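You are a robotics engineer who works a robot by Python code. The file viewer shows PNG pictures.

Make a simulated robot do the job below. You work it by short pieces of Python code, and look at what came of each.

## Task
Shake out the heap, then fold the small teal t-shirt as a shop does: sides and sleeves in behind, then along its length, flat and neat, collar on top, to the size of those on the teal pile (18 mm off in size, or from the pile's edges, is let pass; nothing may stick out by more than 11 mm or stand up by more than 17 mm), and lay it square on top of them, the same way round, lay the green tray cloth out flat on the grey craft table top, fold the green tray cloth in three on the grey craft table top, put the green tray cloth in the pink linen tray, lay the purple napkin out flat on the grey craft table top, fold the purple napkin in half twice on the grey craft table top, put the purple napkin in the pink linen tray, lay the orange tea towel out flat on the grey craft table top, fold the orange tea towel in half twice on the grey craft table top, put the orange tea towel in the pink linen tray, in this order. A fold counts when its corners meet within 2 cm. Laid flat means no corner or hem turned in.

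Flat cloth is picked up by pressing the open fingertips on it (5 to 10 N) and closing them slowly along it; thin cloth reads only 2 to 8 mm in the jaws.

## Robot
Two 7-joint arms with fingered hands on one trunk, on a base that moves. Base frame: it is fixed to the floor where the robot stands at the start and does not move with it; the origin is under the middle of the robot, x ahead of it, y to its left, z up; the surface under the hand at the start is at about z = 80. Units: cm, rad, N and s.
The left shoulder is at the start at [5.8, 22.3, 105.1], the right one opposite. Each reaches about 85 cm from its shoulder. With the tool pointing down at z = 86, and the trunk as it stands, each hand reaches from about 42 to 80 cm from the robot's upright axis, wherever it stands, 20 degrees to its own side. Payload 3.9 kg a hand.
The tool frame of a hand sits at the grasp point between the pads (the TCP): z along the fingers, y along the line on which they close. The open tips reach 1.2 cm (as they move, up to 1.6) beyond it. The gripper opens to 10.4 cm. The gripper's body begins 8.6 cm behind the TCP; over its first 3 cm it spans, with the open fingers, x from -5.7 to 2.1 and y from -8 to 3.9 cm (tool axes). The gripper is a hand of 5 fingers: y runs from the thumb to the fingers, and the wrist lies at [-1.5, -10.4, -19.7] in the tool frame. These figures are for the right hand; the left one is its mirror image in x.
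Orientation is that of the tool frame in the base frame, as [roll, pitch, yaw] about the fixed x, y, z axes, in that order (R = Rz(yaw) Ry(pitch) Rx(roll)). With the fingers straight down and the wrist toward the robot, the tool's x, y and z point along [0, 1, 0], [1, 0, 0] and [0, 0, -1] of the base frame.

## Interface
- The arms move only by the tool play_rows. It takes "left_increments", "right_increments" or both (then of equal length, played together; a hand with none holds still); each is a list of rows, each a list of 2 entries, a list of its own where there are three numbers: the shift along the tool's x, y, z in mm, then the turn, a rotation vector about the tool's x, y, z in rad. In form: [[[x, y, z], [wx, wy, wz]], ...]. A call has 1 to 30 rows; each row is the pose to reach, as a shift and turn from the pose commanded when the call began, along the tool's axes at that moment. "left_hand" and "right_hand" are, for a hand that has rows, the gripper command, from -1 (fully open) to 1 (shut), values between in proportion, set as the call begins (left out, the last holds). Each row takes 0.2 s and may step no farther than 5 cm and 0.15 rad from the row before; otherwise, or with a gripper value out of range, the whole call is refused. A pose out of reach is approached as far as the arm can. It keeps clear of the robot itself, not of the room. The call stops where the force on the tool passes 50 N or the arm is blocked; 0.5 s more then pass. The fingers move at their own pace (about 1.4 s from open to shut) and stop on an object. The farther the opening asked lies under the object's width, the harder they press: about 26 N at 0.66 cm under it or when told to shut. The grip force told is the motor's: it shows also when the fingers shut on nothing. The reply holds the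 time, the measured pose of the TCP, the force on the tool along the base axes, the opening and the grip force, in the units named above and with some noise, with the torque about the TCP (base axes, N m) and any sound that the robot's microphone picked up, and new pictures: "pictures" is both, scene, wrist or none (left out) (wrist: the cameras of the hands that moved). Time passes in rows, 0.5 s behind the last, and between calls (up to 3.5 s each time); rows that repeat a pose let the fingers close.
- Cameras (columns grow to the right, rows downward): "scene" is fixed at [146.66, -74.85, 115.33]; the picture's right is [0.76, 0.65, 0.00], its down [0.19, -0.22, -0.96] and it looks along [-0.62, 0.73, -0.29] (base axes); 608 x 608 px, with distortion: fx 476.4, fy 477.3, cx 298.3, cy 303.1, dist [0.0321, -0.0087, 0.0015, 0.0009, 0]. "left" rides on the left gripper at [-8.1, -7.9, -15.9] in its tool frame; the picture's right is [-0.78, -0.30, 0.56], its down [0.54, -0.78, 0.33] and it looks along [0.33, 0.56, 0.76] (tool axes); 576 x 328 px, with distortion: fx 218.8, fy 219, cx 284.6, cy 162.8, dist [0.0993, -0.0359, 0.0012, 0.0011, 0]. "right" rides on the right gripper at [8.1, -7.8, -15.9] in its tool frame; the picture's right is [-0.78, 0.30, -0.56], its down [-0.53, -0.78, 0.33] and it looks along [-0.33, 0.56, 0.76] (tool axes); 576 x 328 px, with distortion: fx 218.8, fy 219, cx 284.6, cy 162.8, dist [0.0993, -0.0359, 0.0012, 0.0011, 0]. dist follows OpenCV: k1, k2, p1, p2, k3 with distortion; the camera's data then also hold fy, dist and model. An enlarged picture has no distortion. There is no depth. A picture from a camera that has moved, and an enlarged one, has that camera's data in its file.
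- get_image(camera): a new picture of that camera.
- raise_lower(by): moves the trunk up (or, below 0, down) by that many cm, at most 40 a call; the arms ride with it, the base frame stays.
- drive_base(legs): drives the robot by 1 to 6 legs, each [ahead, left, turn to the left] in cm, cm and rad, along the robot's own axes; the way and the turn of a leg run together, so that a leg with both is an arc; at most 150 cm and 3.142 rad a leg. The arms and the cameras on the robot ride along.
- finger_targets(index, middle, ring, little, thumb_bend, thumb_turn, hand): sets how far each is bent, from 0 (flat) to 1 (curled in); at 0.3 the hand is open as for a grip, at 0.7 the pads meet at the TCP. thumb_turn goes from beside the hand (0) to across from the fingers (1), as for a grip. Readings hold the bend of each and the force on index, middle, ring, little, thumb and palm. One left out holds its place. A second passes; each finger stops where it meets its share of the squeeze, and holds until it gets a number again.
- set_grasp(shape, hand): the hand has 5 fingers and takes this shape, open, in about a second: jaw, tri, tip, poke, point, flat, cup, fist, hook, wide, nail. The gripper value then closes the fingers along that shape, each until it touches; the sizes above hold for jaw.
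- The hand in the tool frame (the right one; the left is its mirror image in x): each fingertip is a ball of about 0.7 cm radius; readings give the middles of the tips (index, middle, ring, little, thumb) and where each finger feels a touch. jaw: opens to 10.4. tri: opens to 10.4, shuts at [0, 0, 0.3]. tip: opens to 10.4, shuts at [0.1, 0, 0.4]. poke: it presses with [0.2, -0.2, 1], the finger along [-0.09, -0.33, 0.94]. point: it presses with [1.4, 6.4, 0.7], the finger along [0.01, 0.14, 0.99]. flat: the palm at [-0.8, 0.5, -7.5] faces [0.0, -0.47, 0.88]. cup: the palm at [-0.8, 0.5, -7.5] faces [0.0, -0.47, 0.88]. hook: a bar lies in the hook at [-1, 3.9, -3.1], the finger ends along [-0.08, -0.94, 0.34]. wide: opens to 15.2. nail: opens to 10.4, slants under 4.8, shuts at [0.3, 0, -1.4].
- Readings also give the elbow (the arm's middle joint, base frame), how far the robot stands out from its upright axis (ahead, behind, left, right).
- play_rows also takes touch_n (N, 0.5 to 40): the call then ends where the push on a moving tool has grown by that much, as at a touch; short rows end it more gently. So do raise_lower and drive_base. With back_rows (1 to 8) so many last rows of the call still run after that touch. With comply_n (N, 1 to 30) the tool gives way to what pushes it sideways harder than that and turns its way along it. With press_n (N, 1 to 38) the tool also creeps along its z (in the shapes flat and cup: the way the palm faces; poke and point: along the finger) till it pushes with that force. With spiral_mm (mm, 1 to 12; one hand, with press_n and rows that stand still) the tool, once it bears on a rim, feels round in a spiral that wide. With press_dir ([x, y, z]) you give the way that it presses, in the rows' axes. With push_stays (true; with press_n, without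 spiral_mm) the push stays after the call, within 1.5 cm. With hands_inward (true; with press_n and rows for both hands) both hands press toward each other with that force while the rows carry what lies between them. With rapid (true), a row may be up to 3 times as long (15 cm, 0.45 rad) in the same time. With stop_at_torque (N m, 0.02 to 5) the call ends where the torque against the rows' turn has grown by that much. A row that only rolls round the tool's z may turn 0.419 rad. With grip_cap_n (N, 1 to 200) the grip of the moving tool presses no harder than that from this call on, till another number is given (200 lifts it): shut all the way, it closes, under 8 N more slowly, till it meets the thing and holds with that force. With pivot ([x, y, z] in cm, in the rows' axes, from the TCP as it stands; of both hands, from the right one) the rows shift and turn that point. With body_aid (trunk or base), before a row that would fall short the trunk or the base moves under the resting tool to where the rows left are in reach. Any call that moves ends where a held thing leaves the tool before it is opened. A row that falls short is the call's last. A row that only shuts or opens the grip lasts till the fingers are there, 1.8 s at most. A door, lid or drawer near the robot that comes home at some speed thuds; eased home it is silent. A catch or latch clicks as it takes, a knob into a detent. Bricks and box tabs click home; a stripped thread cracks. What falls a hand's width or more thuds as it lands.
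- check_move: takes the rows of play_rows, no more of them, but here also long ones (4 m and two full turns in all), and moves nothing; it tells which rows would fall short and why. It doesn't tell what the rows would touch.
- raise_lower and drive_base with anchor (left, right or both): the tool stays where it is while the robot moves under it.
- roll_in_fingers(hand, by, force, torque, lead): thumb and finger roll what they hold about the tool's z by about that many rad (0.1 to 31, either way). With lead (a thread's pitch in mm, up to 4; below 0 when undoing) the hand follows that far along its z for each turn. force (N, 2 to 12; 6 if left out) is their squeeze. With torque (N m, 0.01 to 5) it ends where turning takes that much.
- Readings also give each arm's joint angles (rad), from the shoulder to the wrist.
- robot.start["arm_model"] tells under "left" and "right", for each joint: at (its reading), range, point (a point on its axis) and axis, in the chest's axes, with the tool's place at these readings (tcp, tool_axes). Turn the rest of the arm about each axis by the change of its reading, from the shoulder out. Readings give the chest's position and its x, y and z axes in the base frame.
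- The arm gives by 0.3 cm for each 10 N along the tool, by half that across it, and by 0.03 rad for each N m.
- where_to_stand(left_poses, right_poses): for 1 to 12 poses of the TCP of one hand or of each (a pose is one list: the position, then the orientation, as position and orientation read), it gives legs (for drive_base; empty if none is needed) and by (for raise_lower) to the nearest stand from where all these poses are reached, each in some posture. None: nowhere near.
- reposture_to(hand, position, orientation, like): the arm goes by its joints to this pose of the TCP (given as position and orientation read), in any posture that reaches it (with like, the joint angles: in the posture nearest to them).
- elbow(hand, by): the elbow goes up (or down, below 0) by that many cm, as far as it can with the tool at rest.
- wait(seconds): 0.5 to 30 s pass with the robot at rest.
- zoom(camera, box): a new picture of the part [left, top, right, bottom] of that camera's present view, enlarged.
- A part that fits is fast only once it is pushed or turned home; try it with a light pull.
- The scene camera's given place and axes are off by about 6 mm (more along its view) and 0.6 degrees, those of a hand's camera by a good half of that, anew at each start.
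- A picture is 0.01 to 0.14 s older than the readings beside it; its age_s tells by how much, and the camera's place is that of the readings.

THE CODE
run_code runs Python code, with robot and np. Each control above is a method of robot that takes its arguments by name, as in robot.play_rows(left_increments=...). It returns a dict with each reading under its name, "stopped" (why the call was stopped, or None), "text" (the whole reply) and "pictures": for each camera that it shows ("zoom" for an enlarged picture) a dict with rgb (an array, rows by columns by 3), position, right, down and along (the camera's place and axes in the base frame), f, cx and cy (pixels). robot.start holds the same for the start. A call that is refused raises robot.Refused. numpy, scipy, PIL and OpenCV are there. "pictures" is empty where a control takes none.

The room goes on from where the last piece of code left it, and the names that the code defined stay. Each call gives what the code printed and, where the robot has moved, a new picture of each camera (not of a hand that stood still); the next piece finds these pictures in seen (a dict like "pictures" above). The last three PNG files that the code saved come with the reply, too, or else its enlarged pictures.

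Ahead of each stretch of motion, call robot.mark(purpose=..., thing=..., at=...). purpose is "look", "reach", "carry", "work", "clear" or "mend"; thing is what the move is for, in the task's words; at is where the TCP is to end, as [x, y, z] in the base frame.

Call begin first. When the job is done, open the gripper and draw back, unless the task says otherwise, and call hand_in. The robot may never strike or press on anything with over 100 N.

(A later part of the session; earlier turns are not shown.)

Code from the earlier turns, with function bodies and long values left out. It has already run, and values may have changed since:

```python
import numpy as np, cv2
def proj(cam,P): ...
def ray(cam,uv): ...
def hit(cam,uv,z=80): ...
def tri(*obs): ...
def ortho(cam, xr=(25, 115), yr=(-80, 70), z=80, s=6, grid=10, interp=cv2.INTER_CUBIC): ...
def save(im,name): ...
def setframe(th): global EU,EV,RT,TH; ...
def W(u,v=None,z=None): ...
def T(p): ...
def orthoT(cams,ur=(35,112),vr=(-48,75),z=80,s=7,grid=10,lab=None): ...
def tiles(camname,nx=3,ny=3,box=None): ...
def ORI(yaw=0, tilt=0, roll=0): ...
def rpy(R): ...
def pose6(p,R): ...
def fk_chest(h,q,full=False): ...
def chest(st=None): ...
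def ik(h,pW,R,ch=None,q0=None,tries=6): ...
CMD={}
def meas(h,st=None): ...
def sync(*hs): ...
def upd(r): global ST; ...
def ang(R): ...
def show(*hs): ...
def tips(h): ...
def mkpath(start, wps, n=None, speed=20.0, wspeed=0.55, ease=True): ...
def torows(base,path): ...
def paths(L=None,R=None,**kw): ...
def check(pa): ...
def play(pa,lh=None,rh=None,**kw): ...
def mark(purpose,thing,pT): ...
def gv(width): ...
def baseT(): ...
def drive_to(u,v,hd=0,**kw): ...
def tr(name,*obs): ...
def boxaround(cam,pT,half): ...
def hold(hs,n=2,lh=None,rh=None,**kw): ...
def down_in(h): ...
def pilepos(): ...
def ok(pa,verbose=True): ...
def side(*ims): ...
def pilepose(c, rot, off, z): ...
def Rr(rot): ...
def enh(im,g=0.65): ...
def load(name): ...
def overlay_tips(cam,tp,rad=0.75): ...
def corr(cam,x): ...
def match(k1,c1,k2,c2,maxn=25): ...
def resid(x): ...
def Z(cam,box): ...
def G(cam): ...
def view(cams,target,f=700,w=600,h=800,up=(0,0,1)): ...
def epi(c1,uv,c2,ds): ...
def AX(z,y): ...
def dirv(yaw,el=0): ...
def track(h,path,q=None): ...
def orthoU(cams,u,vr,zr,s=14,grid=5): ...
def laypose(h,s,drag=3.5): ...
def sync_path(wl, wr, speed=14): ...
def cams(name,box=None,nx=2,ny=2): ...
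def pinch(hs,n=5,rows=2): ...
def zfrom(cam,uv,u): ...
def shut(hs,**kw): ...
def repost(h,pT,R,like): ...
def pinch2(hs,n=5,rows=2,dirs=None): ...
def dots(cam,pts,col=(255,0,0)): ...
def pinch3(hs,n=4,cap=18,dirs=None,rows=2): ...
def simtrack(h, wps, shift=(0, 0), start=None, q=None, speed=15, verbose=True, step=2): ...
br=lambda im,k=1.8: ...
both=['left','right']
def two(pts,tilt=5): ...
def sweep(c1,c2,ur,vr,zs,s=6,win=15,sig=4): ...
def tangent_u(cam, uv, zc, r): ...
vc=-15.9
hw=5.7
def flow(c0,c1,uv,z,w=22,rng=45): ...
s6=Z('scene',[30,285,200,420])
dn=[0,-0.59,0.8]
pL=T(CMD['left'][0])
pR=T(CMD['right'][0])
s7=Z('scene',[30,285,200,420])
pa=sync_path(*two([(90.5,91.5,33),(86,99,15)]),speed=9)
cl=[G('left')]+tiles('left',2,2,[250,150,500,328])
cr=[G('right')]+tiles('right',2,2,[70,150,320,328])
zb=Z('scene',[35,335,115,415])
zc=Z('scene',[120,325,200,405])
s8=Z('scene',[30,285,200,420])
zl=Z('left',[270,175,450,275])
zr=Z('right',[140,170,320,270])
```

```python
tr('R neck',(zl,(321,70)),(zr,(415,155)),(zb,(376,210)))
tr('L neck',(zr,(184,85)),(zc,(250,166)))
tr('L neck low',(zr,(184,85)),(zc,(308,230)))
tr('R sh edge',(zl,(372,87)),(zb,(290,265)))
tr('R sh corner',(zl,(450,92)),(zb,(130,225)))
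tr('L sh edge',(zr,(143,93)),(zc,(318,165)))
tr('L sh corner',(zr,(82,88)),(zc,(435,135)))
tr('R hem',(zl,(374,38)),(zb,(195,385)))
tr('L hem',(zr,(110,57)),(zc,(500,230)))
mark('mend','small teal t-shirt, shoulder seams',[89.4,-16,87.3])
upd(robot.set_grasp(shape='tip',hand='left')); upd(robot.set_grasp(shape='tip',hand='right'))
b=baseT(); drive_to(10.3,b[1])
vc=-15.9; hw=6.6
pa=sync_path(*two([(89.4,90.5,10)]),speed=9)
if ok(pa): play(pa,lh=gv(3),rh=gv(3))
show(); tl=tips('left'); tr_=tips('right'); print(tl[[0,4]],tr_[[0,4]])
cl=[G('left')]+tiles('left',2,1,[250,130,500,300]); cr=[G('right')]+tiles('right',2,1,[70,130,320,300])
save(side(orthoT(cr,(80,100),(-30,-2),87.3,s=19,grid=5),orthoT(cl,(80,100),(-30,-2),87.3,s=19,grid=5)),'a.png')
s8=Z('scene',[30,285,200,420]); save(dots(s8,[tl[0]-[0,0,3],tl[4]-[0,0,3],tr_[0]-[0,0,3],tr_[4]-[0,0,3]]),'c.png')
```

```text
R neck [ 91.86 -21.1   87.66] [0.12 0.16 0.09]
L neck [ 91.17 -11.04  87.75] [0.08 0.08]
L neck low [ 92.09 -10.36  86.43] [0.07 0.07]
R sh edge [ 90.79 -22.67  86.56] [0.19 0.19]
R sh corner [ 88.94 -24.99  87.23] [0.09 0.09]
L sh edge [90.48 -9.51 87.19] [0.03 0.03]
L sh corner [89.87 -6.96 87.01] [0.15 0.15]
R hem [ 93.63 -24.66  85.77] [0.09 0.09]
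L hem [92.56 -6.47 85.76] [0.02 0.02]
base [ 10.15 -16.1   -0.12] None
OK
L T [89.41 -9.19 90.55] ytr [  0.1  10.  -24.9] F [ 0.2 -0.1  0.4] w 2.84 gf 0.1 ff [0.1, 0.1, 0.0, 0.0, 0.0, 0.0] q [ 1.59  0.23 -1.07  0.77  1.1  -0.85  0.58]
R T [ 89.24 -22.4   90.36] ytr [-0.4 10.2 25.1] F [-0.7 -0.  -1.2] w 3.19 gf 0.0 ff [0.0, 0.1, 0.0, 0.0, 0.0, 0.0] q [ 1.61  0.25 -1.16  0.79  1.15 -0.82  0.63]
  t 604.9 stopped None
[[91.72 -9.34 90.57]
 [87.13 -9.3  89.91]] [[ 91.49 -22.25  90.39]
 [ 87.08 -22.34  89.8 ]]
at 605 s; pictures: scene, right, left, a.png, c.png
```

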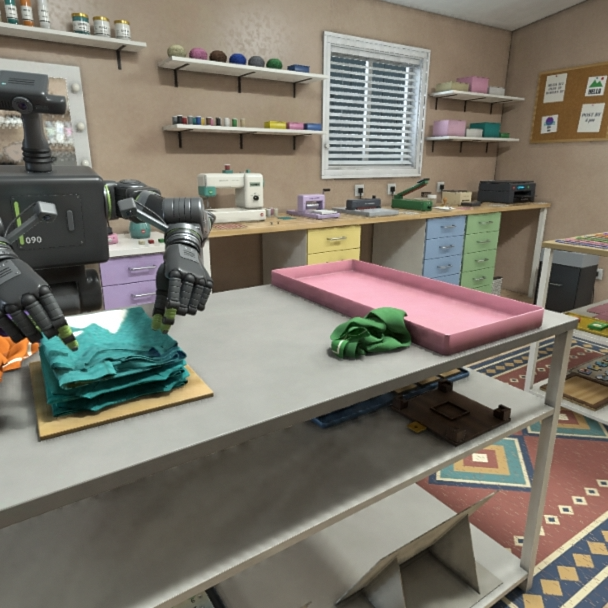

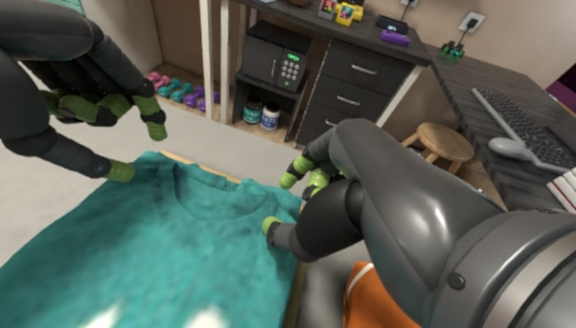

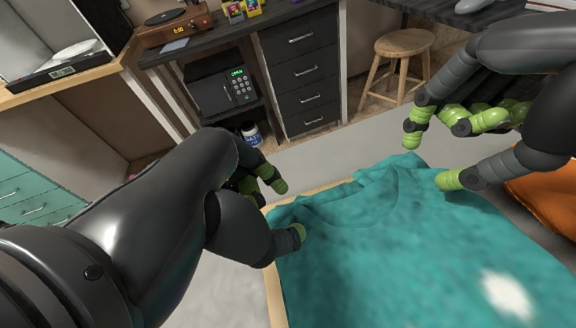

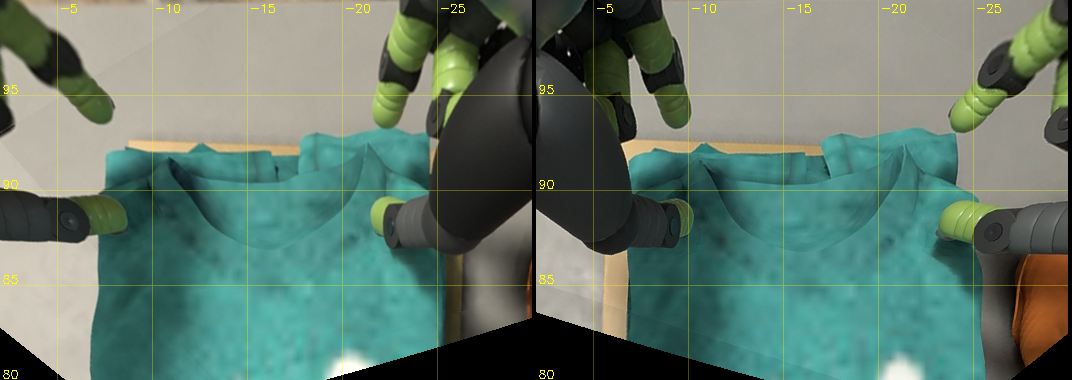

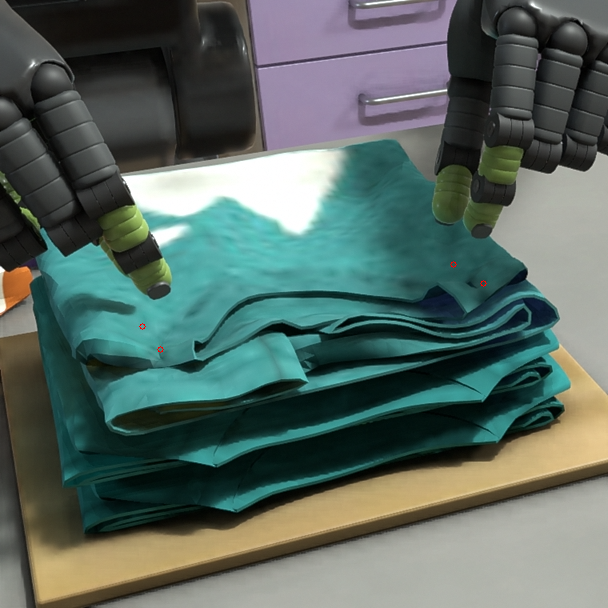

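```python
RLs=ORI(0,8,-25); RRs=ORI(0,8,25)
pa=paths(L=[([89.5,-8.7,89],RLs),([89.5,-8.7,87.0],RLs)],R=[([89.4,-23.2,89],RRs),([89.4,-23.2,87.05],RRs)],speed=5)
if ok(pa): play(pa)
show(); print(tips('left')[[0,4]],tips('right')[[0,4]])
sA=Z('scene',[30,285,200,420])
shut(both,grip_cap_n=14)
pa=paths(L=[([89.9,-8.7,88.8],ORI(0,12,-25))],R=[([89.8,-23.2,88.8],ORI(0,12,25))],speed=3)
if ok(pa): play(pa)
show()
sB=Z('scene',[30,285,200,420]); save(sA['rgb'],'a.png'); save(sB['rgb'],'b.png')
save(np.vstack([br(Z('left',[250,130,500,290])['rgb'],1.2),br(Z('right',[70,130,320,290])['rgb'],1.2)]),'c.png')
```

```text
OK
L T [89.55 -8.75 87.13] ytr [  0.1   8.4 -25. ] F [-0.6 -0.1  2.6] w 2.86 gf 0.1 ff [0.0, 0.1, 0.0, 0.0, 0.1, 0.0] q [ 1.55  0.21 -1.06  0.71  1.12 -0.83  0.52]
R T [ 89.32 -23.22  87.19] ytr [-0.3  8.2 25. ] F [0.5 0.1 1.5] w 3.19 gf 0.0 ff [0.0, 0.0, 0.0, 0.0, 0.0, 0.0] q [ 1.57  0.23 -1.14  0.72  1.18 -0.8   0.55]
  t 606.4 stopped None
[[91.85 -8.9  87.09]
 [87.29 -9.03 86.52]] [[ 91.57 -23.07  87.14]
 [ 87.19 -23.01  86.82]]
L T [89.44 -8.71 87.1 ] ytr [  0.1   8.2 -25.1] F [-0.2 -0.4  1.5] w 0.0 gf 13.9 ff [0.1, 0.0, 0.0, 0.1, 0.0, 0.1] q [ 1.55  0.21 -1.06  0.71  1.12 -0.83  0.52]
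R T [ 89.23 -23.28  87.1 ] ytr [-0.3  8.1 25. ] F [ 0.2 -0.6 -0.5] w 0.0 gf 14.0 ff [0.1, 0.1, 0.1, 0.0, 0.0, 0.0] q [ 1.57  0.23 -1.14  0.72  1.18 -0.8   0.56]
  t 608.6 stopped None
OK
L T [89.89 -8.65 88.77] ytr [  0.1  12.  -25.2] F [ 0.6 -0.5 -0.4] w 0.0 gf 14.3 ff [0.0, 0.0, 0.1, 0.0, 0.0, 0.0] q [ 1.54  0.24 -1.06  0.78  1.08 -0.79  0.56]
R T [ 89.82 -23.29  88.86] ytr [-0.1 12.  24.9] F [-0.3  0.  -0.3] w 0.0 gf 13.7 ff [0.1, 0.0, 0.0, 0.0, 0.1, 0.0] q [ 1.59  0.26 -1.19  0.79  1.16 -0.75  0.61]
  t 610.1 stopped None
at 611 s; pictures: scene, right, left, a.png, b.png, c.png
```

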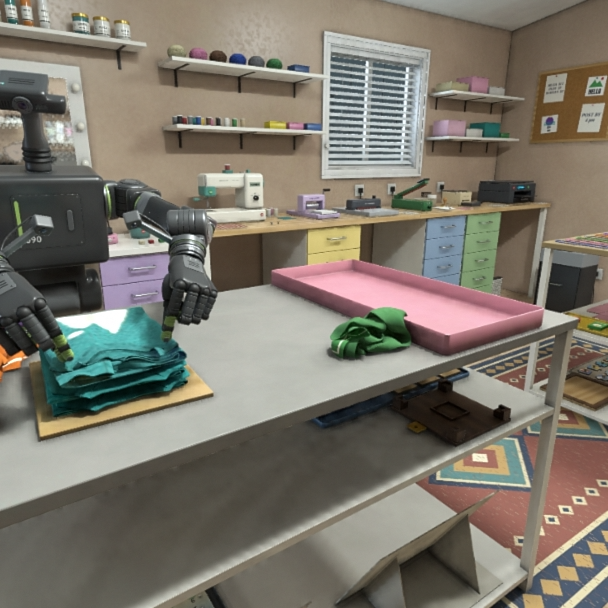

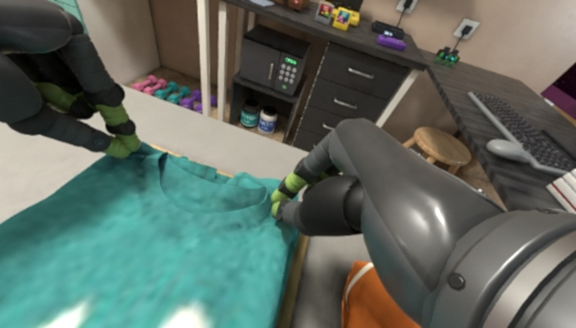

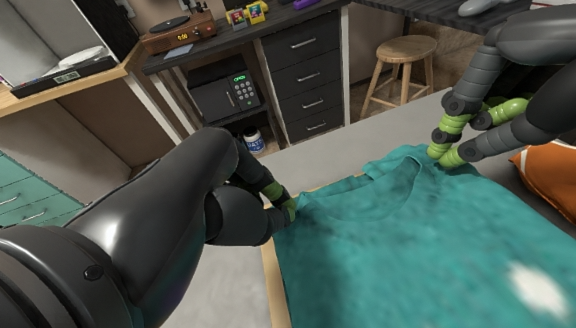

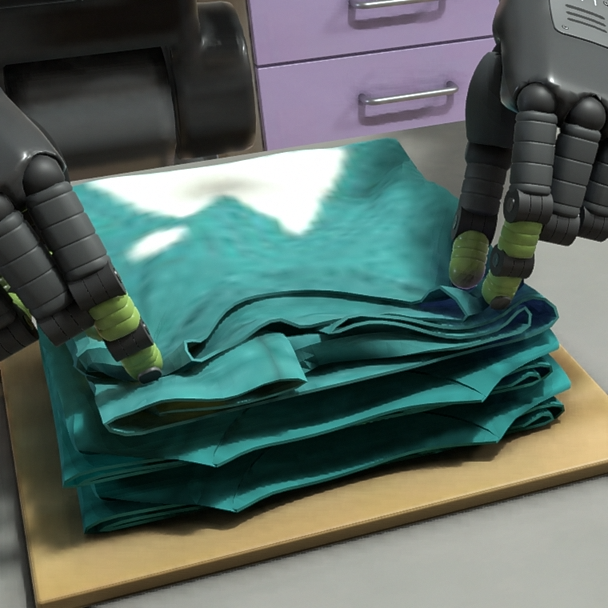

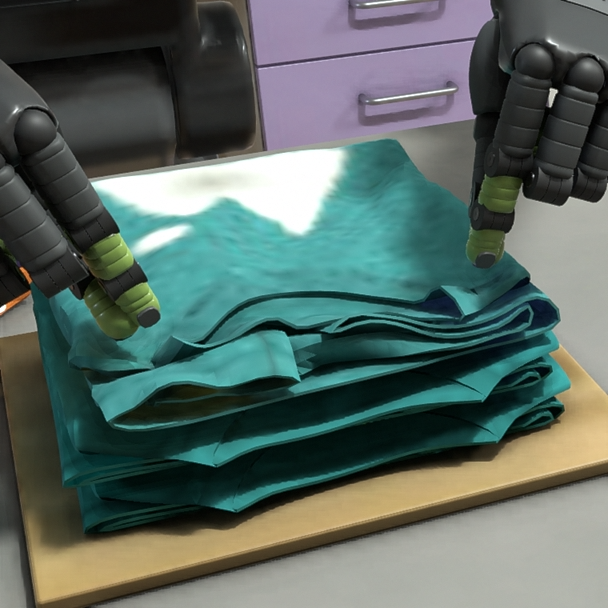

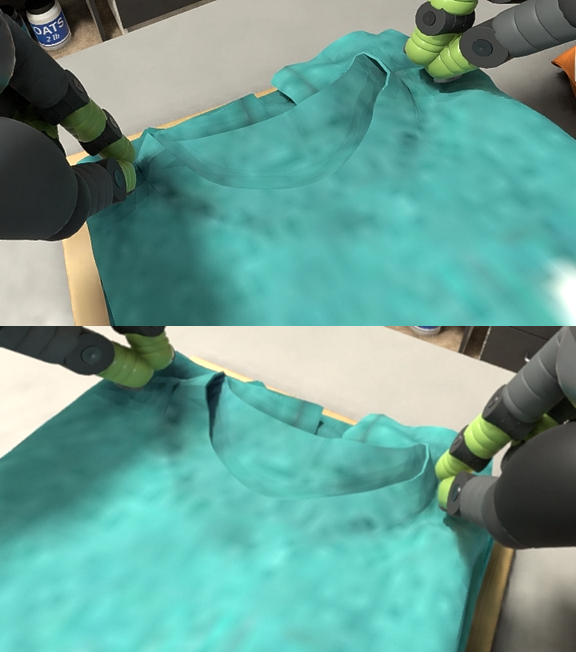

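```python
RLp=ORI(-90,8,38); RRp=ORI(90,8,-38)
pa=sync_path([([88,-7,92],ORI(-20,10,-12)),([86.5,-6.5,92.5],ORI(-60,8,18)),([87.2,-8.0,90.3],RLp)],[([88,-25,92],ORI(20,10,12)),([86.5,-25.5,92.5],ORI(60,8,-18)),([87.0,-24.0,90.3],RRp)],speed=10)
for h in pa: print(h,[(e,np.round(el).tolist()) for e,q,el in track(h,pa[h][::4])])
if ok(pa): play(pa,lh=gv(3),rh=gv(3))
show(); tl=tips('left'); tr_=tips('right'); print(tl[[0,4]],tr_[[0,4]])
cl=cams('left'); cr=cams('right')
save(side(orthoT(cr,(64,100),(-30,-2),87.2,s=16,grid=5),orthoT(cl,(64,100),(-30,-2),87.2,s=16,grid=5)),'a.png')
s8=Z('scene',[30,285,200,420]); save(dots(s8,[tl[0]-[0,0,2.8],tl[4]-[0,0,2.8],tr_[0]-[0,0,2.8],tr_[4]-[0,0,2.8]]),'c.png')
```

```text
left [(np.float64(0.0), [48.0, 12.0, 100.0]), (np.float64(0.0), [49.0, 11.0, 103.0]), (np.float64(0.0), [48.0, 12.0, 103.0]), (np.float64(0.0), [48.0, 13.0, 102.0]), (np.float64(0.0), [48.0, 13.0, 99.0])]
right [(np.float64(0.0), [48.0, -45.0, 101.0]), (np.float64(0.0), [49.0, -44.0, 104.0]), (np.float64(0.0), [48.0, -45.0, 103.0]), (np.float64(0.0), [48.0, -46.0, 102.0]), (np.float64(0.0), [48.0, -46.0, 100.0])]
OK
L T [87.15 -8.18 90.37] ytr [-90.2   8.1  38.3] F [-0.2 -0.6  0.6] w 2.98 gf 0.0 ff [0.0, 0.0, 0.0, 0.0, 0.0, 0.1] q [ 1.52  0.28 -0.91  0.79  1.57 -0.98 -1.51]
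R T [ 86.94 -23.88  90.42] ytr [ 89.7   7.9 -37.9] F [ 1.2 -0.5  0.3] w 2.89 gf 0.1 ff [0.0, 0.1, 0.0, 0.1, 0.0, 0.1] q [ 1.55  0.3  -1.    0.82  1.64 -0.95 -1.48]
  t 615.6 stopped None
[[ 87.44 -10.41  90.36]
 [ 87.38  -5.89  89.82]] [[ 87.23 -21.73  90.45]
 [ 87.17 -26.15  89.94]]
at 616 s; pictures: scene, right, left, a.png, c.png
```

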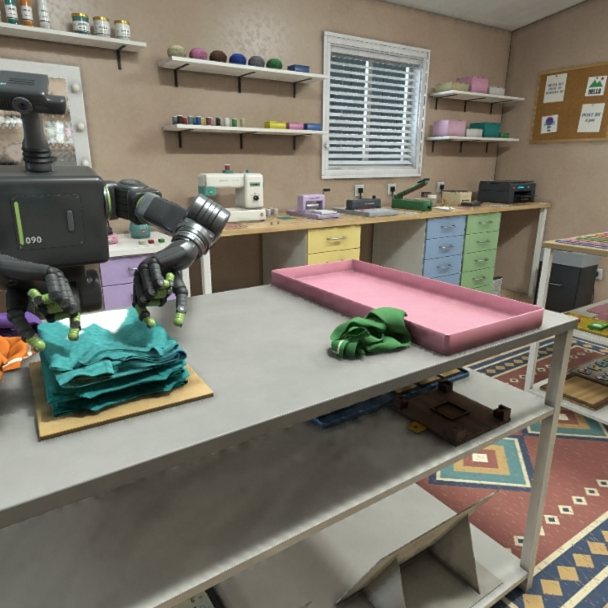

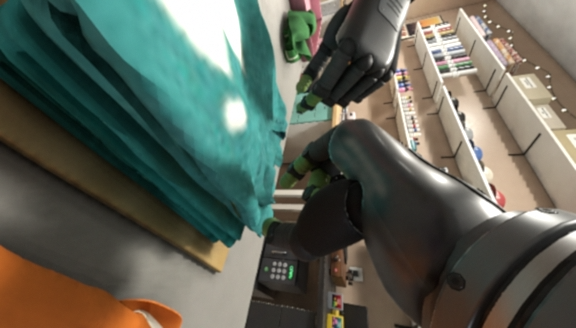

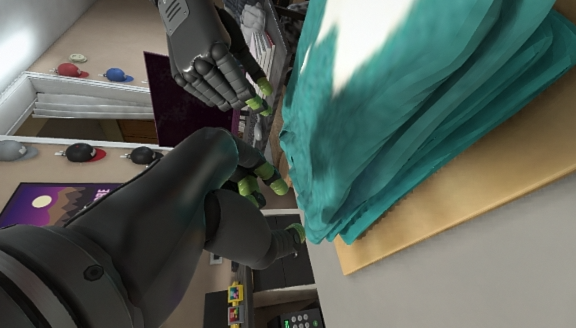

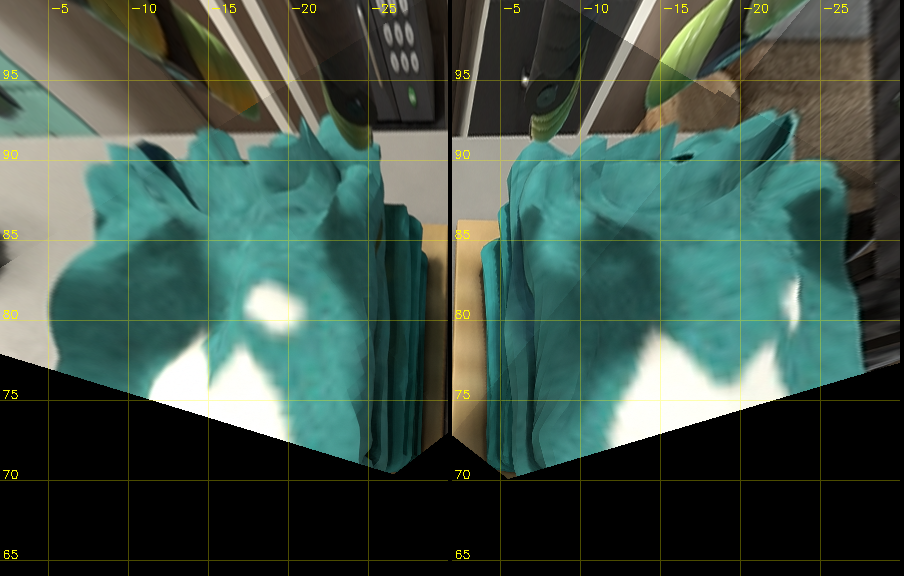

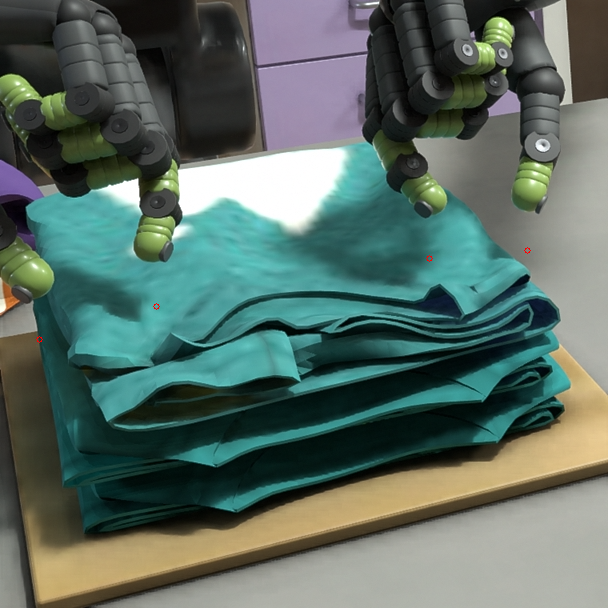

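```python
vl=view(cl,np.array([83,-7,86.5]),f=800,w=600,h=450); vr_=view(cr,np.array([83,-25,86.5]),f=800,w=600,h=450)
def scale(cam,v):
    im=br(cam['rgb'],1.3).copy()
    for u in (80,83,86,89):
        for z in (85,86,87,88):
            q=proj(cam,W(np.array([u,v,z]))); cv2.circle(im,(int(q[0]),int(q[1])),2,(255,0,0) if z!=87 else (255,255,0),-1)
        cv2.putText(im,str(u),(int(q[0])-8,int(q[1])-8),0,0.4,(255,255,255),1)
    return im
save(side(scale(vl,-6.9),scale(vr_,-25.0)),'a.png')
print(T(cl[0]['position']),T(cr[0]['position']))
zq=Z('scene',[30,310,90,400]); save(scale(zq,-25.0),'b.png')
```

```text
[70.46  0.56 96.62] [ 70.73 -32.78  96.83]
at 616 s; pictures: a.png, b.png
```

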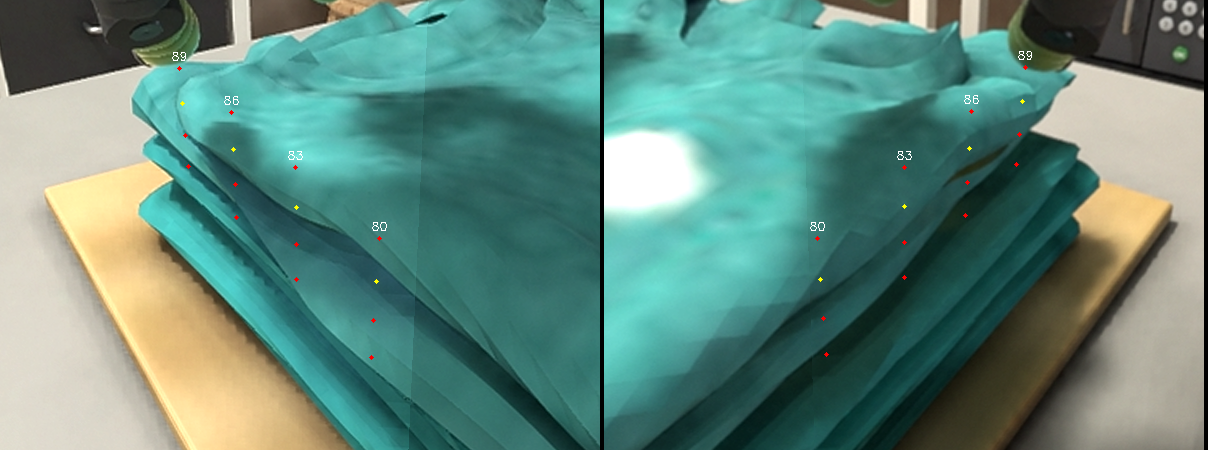

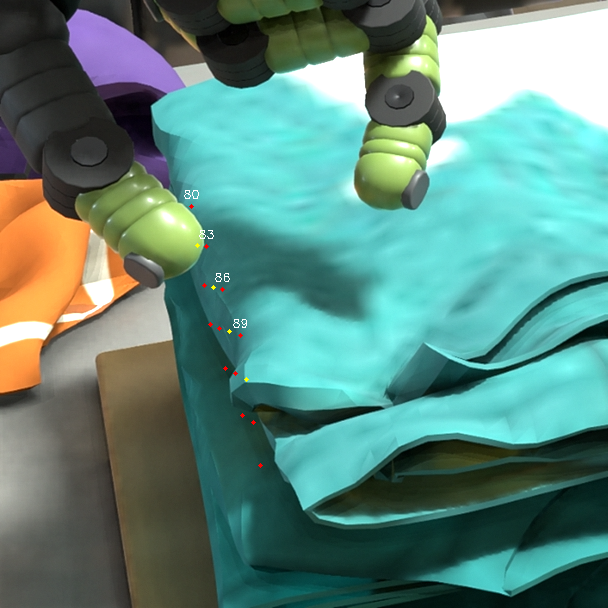

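```python
pa=paths(L=[([84.2,-7.95,89.6],RLp),([83.9,-7.95,87.5],RLp)],R=[([84.4,-24.0,89.6],RRp),([84.1,-24.0,87.3],RRp)],speed=5)
if ok(pa): play(pa)
show(); print(tips('left')[[0,4]],tips('right')[[0,4]])
sA=Z('scene',[20,285,200,420])
shut(both,grip_cap_n=14)
pa=paths(L=[([84.2,-7.5,89.2],RLp)],R=[([84.4,-24.4,89.0],RRp)],speed=3)
if ok(pa): play(pa)
show()
sB=Z('scene',[20,285,200,420]); save(side(sA['rgb'],sB['rgb']),'b.png')
cl=cams('left'); cr=cams('right')
vl=view(cl,np.array([83,-7,86.5]),f=700,w=600,h=450); vr_=view(cr,np.array([83,-25,86.5]),f=700,w=600,h=450)
save(side(br(vl['rgb'],1.3),br(vr_['rgb'],1.3)),'a.png')
```

```text
OK
L T [83.83 -7.99 87.47] ytr [-90.1   8.1  38.1] F [-0.5 -0.4  0.4] w 2.98 gf 0.0 ff [0.0, 0.1, 0.0, 0.1, 0.1, 0.0] q [ 1.43  0.4  -0.97  1.05  1.54 -0.91 -1.37]
R T [ 84.01 -23.96  87.3 ] ytr [ 90.1   8.1 -37.8] F [ 0.3 -0.6 -0.5] w 2.89 gf 0.1 ff [0.0, 0.0, 0.0, 0.0, 0.0, 0.1] q [ 1.45  0.4  -1.02  1.03  1.58 -0.89 -1.38]
  t 617.4 stopped None
[[ 84.12 -10.21  87.45]
 [ 84.06  -5.69  86.92]] [[ 84.28 -21.8   87.33]
 [ 84.26 -26.22  86.81]]
L T [83.85 -7.94 87.45] ytr [-90.1   8.2  38.2] F [-0.5  0.4 -0.6] w 0.01 gf 12.7 ff [0.1, 0.1, 0.0, 0.0, 0.1, 0.0] q [ 1.43  0.39 -0.96  1.05  1.55 -0.91 -1.37]
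R T [ 84.   -23.95  87.31] ytr [ 90.1   8.1 -37.8] F [-0.3  0.4  0.1] w 0.0 gf 14.2 ff [0.0, 0.1, 0.0, 0.1, 0.0, 0.0] q [ 1.45  0.4  -1.02  1.03  1.58 -0.89 -1.38]
  t 619.1 stopped None
OK
L T [84.1  -7.59 89.18] ytr [-90.1   8.2  38.2] F [ 0.1 -1.2  0.3] w 0.01 gf 13.7 ff [0.0, 0.0, 0.0, 0.0, 0.0, 0.1] q [ 1.45  0.39 -0.96  1.03  1.55 -0.94 -1.37]
R T [ 84.37 -24.37  89.13] ytr [ 90.1   8.1 -37.8] F [-0.7  1.7  0.5] w 0.0 gf 14.0 ff [0.1, 0.1, 0.1, 0.0, 0.0, 0.0] q [ 1.48  0.4  -1.    1.02  1.59 -0.92 -1.37]
  t 620.6 stopped None
at 621 s; pictures: scene, right, left, b.png, a.png
```

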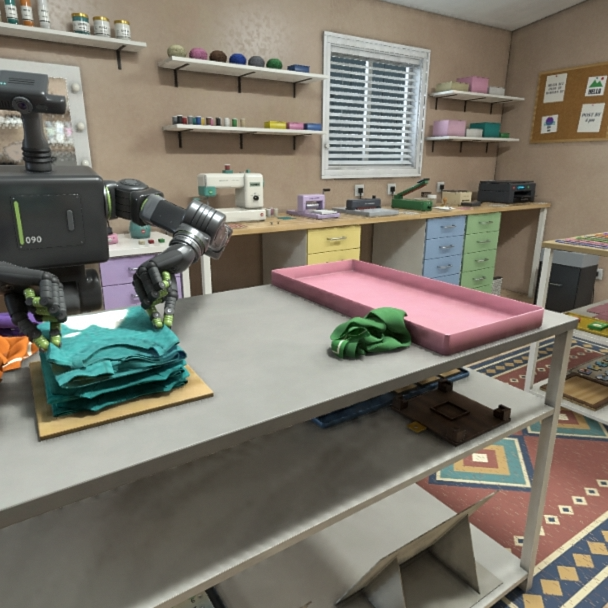

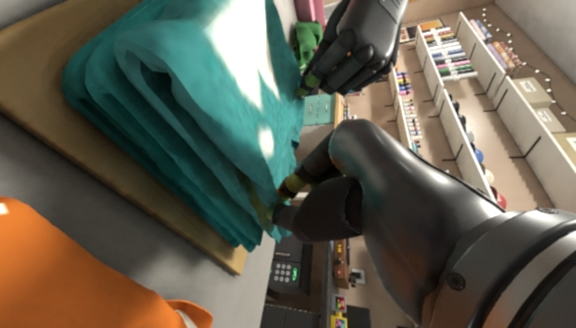

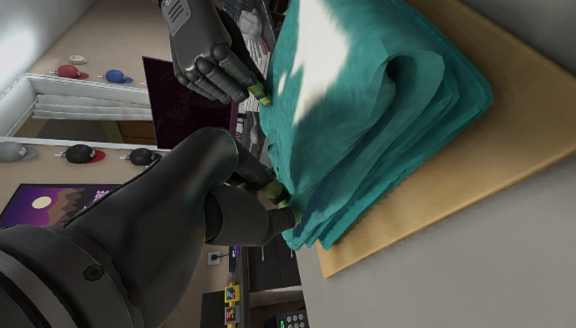

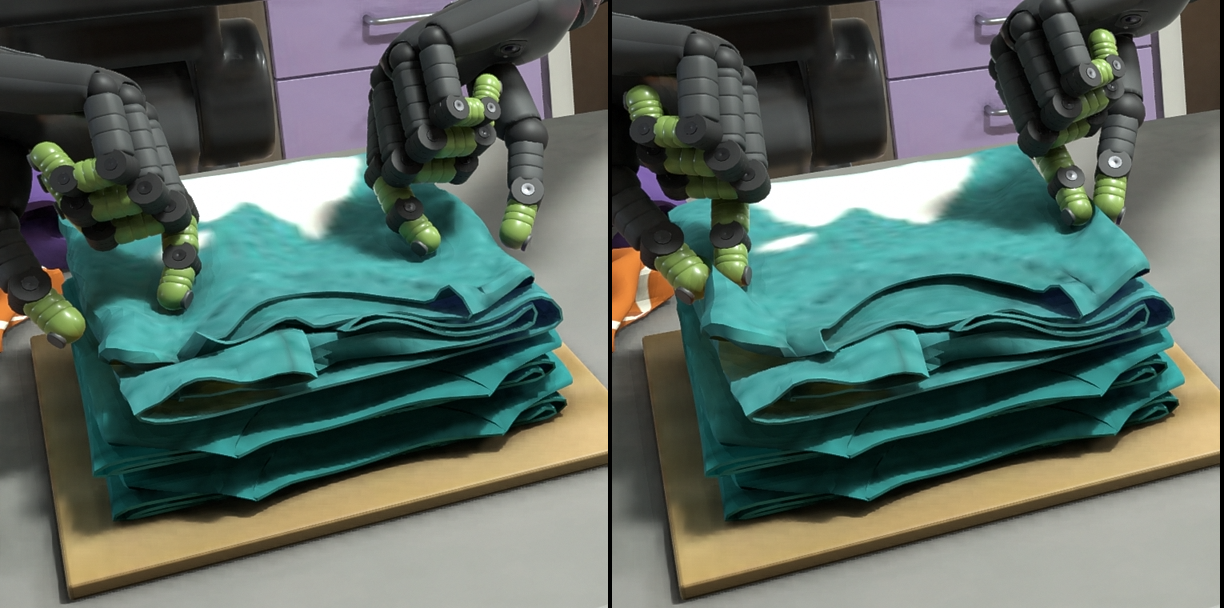

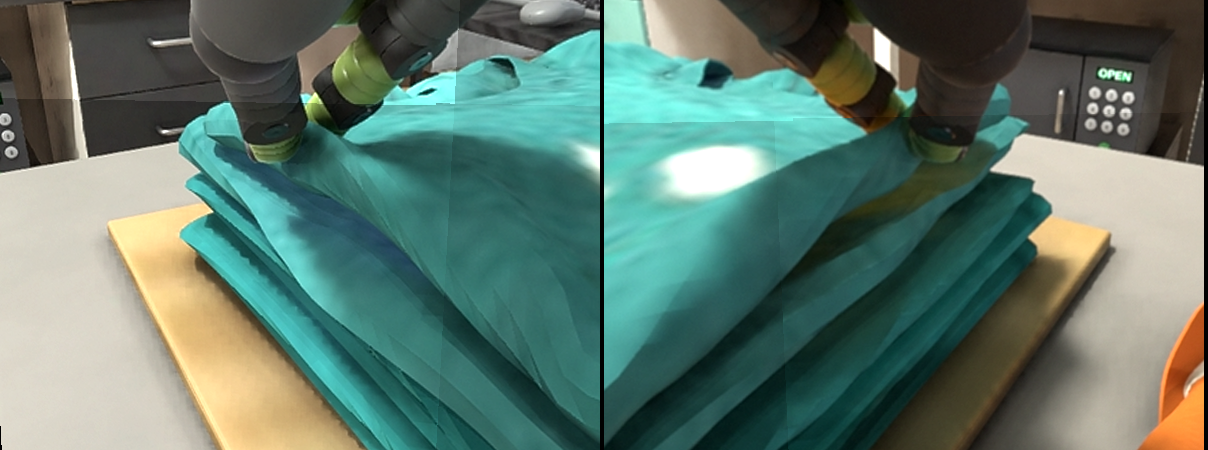

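```python
pa=paths(L=[([84.8,-7.7,90.3],RLp),([86.7,-7.7,90.0],RLp),([86.9,-7.6,88.3],RLp)],R=[([85.0,-24.3,90.2],RRp),([86.9,-24.3,89.9],RRp),([87.1,-24.4,88.2],RRp)],speed=3.5)
if ok(pa): play(pa)
show()
sB=Z('scene',[20,285,200,420]); save(sB['rgb'],'b.png')
cl=cams('left'); cr=cams('right')
vl=view(cl,np.array([77,-7,86.]),f=420,w=600,h=500); vr_=view(cr,np.array([77,-25,86.]),f=420,w=600,h=500)
def scale2(cam,v,us=(69,70,71,72),zs=(84,85,86,87,88,89)):
    im=br(cam['rgb'],1.3).copy()
    for u in us:
        for z in zs:
            q=proj(cam,W(np.array([u,v,z]))); cv2.circle(im,(int(q[0]),int(q[1])),2,(255,0,0) if z!=87 else (255,255,0),-1)
        cv2.putText(im,str(u),(int(q[0])-8,int(q[1])-8),0,0.35,(255,255,255),1)
    return im
save(side(scale2(vl,-6.7),scale2(vr_,-25.3)),'a.png')
```

```text
OK
L T [86.88 -7.53 88.19] ytr [-90.1   8.2  38.2] F [ 0.4 -1.8  0.1] w 0.01 gf 14.0 ff [0.0, 0.0, 0.0, 0.0, 0.0, 0.0] q [ 1.48  0.3  -0.92  0.81  1.59 -0.96 -1.52]
R T [ 87.05 -24.48  88.27] ytr [ 90.1   8.1 -37.8] F [-0.3  1.7 -0.1] w 0.0 gf 13.9 ff [0.0, 0.0, 0.0, 0.0, 0.0, 0.0] q [ 1.51  0.3  -0.96  0.79  1.63 -0.95 -1.53]
  t 623.2 stopped None
at 624 s; pictures: scene, right, left, b.png, a.png
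```

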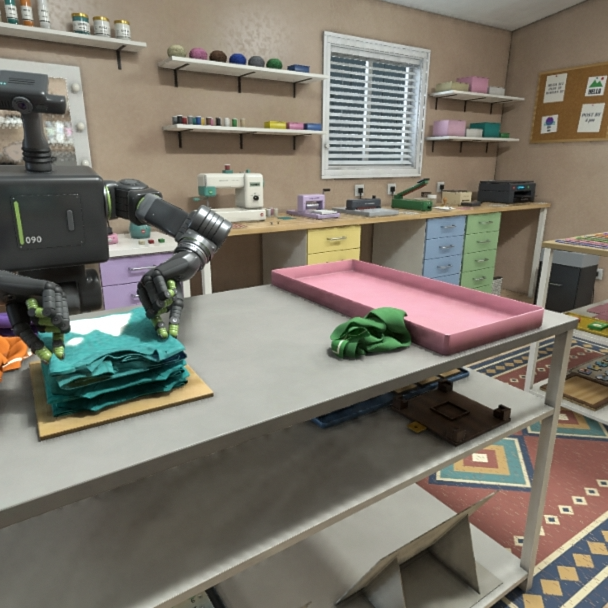

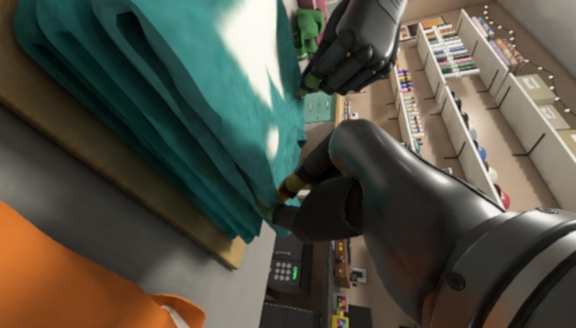

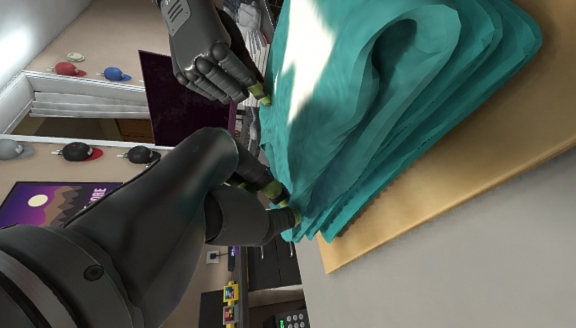

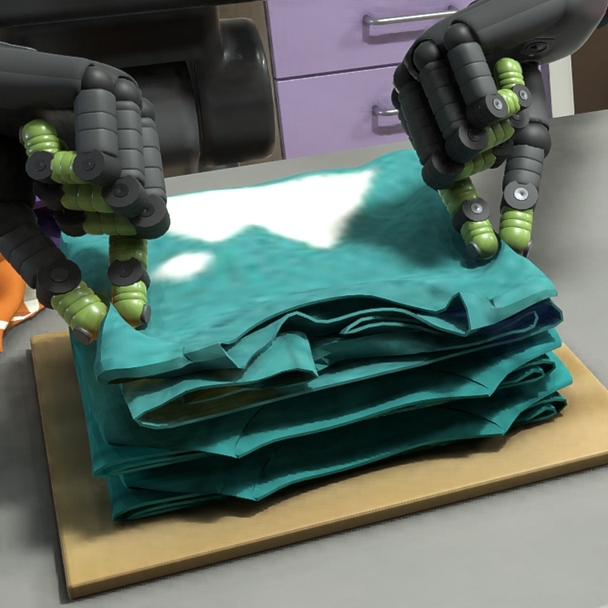

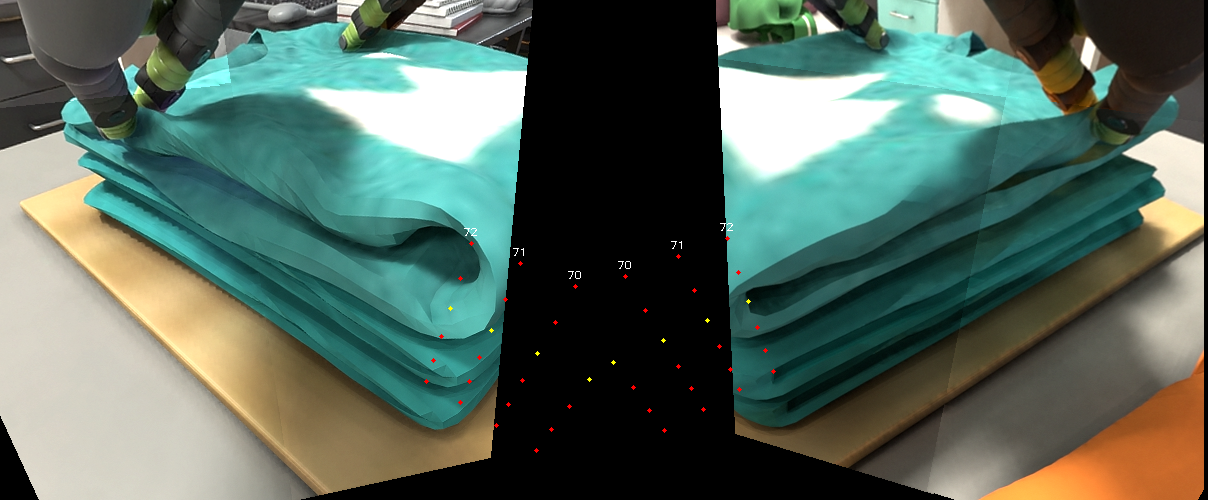

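```python
play(paths(L=[([86.9,-7.4,87.7],RLp)],R=[([87.1,-24.5,87.6],RRp)],speed=3))
mark('clear','small teal t-shirt on the teal pile',[76,-16,99])
hold(both,1,lh=gv(2.4),rh=gv(2.4))
pa=sync_path([([86.7,-7.2,90.5],RLp),([82,-5,96],ORI(-55,8,12)),([75,-7,100],ORI(-5,10,-22))],[([86.9,-24.7,90.5],RRp),([82,-27,96],ORI(55,8,-12)),([75,-25,100],ORI(5,10,22))],speed=12)
if ok(pa): play(pa)
show()
cl=[G('left')]+tiles('left',2,2,[250,120,480,320]); cr=[G('right')]+tiles('right',2,2,[100,120,330,320])
save(side(orthoT(cr,(66,100),(-30,-2),87.5,s=18,grid=5),orthoT(cl,(66,100),(-30,-2),87.5,s=18,grid=5)),'a.png')
sB=Z('scene',[30,290,200,420]); save(sB['rgb'],'b.png')
def hmap(cl,cr,ur=(69,97),vr=(-27,-5),us=np.arange(94,70,-1.5),vs=np.arange(-7.5,-25,-1.5),zr=(85.5,90.6),thr=0.45,win=17):
    H,S=sweep(cl,cr,ur,vr,np.arange(zr[0],zr[1],0.1),s=6,win=win)
    print('     ',' '.join('%5.1f'%v for v in vs)); vals=[]
    for u in us:
        row=[]
        for v in vs:
            i=int((ur[1]-u)*6); j=int((vr[1]-v)*6); g=S[i,j]>thr; row.append('%5.1f'%H[i,j] if g else '  -  ')
            if g: vals.append(H[i,j])
        print('%5.1f'%u,' '.join(row))
    print('median',np.median(vals))
hmap(cl,cr)
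```

```text
OK
L T [74.83 -6.93 99.9 ] ytr [ -5.2   9.9 -21.9] F [ 0.1 -0.5 -0.4] w 2.45 gf 0.1 ff [0.0, 0.0, 0.0, 0.0, 0.0, 0.0] q [ 1.62  0.59 -1.02  1.57  1.09 -1.22  0.9 ]
R T [ 74.85 -25.07 100.05] ytr [ 5.  10.1 22. ] F [-0.4  0.3  0.1] w 2.48 gf 0.0 ff [0.0, 0.0, 0.0, 0.1, 0.1, 0.0] q [ 1.68  0.62 -1.12  1.57  1.13 -1.16  0.94]
  t 630.6 stopped None
       -7.5  -9.0 -10.5 -12.0 -13.5 -15.0 -16.5 -18.0 -19.5 -21.0 -22.5 -24.0
 94.0  90.3  87.8  90.4  90.4  90.4  90.4  90.4  90.4  87.1  87.3  87.7  90.5
 92.5   -    88.7  86.7  86.7  86.8  86.5  89.0  89.1  87.5  87.5  87.7   -  
 91.0   -     -    86.9  86.7  86.7  86.9  90.5  87.5  87.6  87.7  87.8  88.5
 89.5   -     -    87.1  87.0  87.2  87.3  87.3  87.8  87.8  87.7  87.8  87.7
 88.0  85.5   -    87.2  87.3  87.4  87.4  87.4  87.5  87.5  87.4  87.3  87.4
 86.5   -     -    87.3  87.2  87.3  87.4  87.4  87.5  87.5  87.4  87.3  87.4
 85.0   -     -    87.5  87.5  87.4  87.4  87.7  88.0  88.3  88.0  87.7  87.3
 83.5   -     -    87.8  87.5  87.5  87.4  87.6  88.0  88.4  88.1  87.9  87.5
 82.0   -     -    87.8  87.7  87.6  87.4  87.4  88.0  88.4  88.1  88.0  87.5
 80.5   -     -    87.8  87.7  87.6  87.3  87.4  88.1  88.1  88.2  88.2  87.4
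 79.0  89.7  90.0  87.6  87.7  87.8  87.3  87.5  88.0  88.0  88.0  87.9  87.6
 77.5  89.1  89.1  87.7  87.7  87.5  87.8  87.9  87.9  87.8  87.8  87.9  87.9
 76.0   -    89.6  87.9  87.7  86.9  85.8  85.8  85.8  88.0  87.8  87.9  87.9
 74.5  87.4  88.0  88.2  87.9  86.7  86.8  86.6  86.1  85.7  88.0  88.2  88.4
 73.0  87.6  88.4  88.4  88.4  88.5  88.4  88.1  88.1  90.4  87.9  88.3   -  
 71.5   -     -    85.5  88.1  88.1  88.1  88.1  88.1  88.0  87.9  87.9  86.4
median 87.69999999999987
at 631 s; pictures: scene, right, left, a.png, b.png
```

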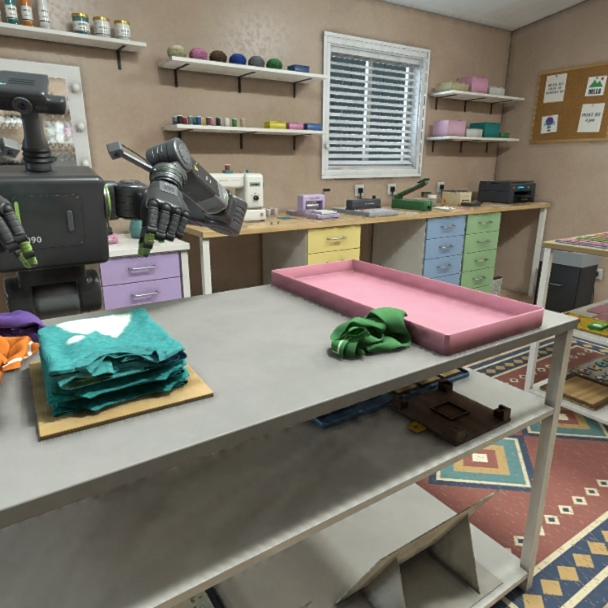

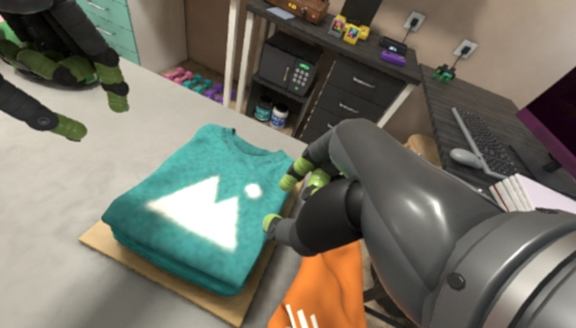

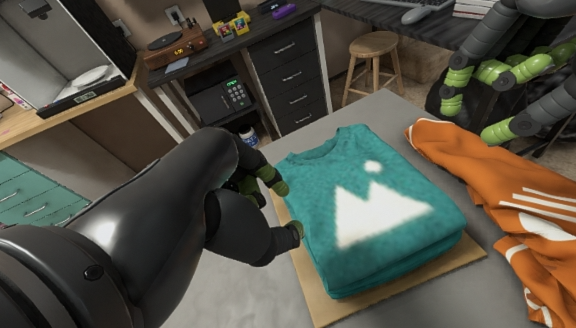

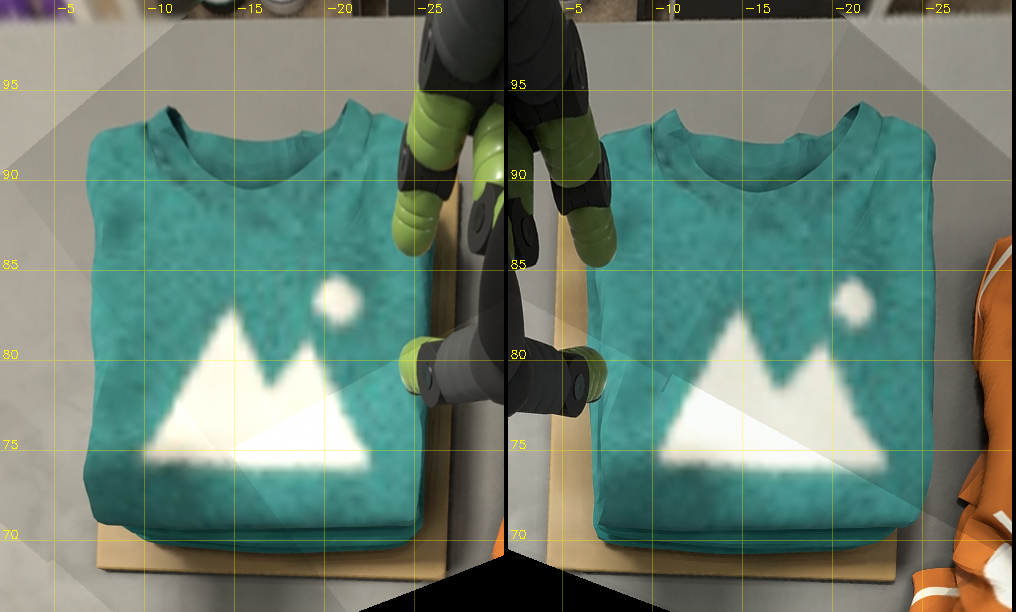

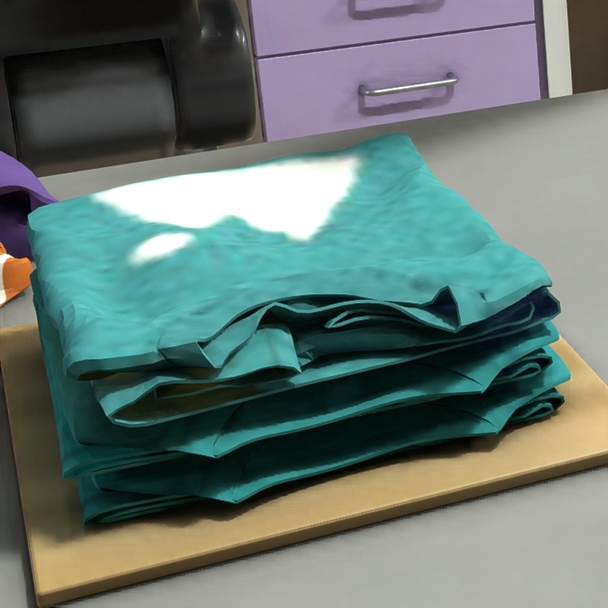

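```python
for uv in ((405,135),(385,135),(300,158),(35,208)):
    print(uv,[np.round(zfrom(sB,uv,u),1) for u in (72,73)])
zr=Z('right',[90,170,200,270]); zl=Z('left',[270,200,380,320])
save(side(zr['rgb'],zl['rgb']),'a.png')
zb=Z('scene',[35,335,115,415]); zc=Z('scene',[120,325,200,405]); save(side(zb['rgb'],zc['rgb']),'b.png')
save(side(orthoT(cr,(66,100),(-30,-2),85.9,s=18,grid=5),orthoT(cl,(66,100),(-30,-2),85.9,s=18,grid=5)),'c.png')
print(T(cl[0]['position']),T(cr[0]['position']))
```

```text
(405, 135) [array([72. , -7.1, 88.4]), array([73. , -7.4, 88.7])]
(385, 135) [array([72. , -8.2, 88.5]), array([73. , -8.4, 88.8])]
(300, 158) [array([ 72. , -12.5,  88. ]), array([ 73. , -12.7,  88.3])]
(35, 208) [array([ 72. , -24.8,  87.6]), array([ 73. , -24.8,  87.9])]
[ 64.14  -7.8  116.44] [ 63.98 -24.59 116.21]
at 631 s; pictures: a.png, b.png, c.png
```

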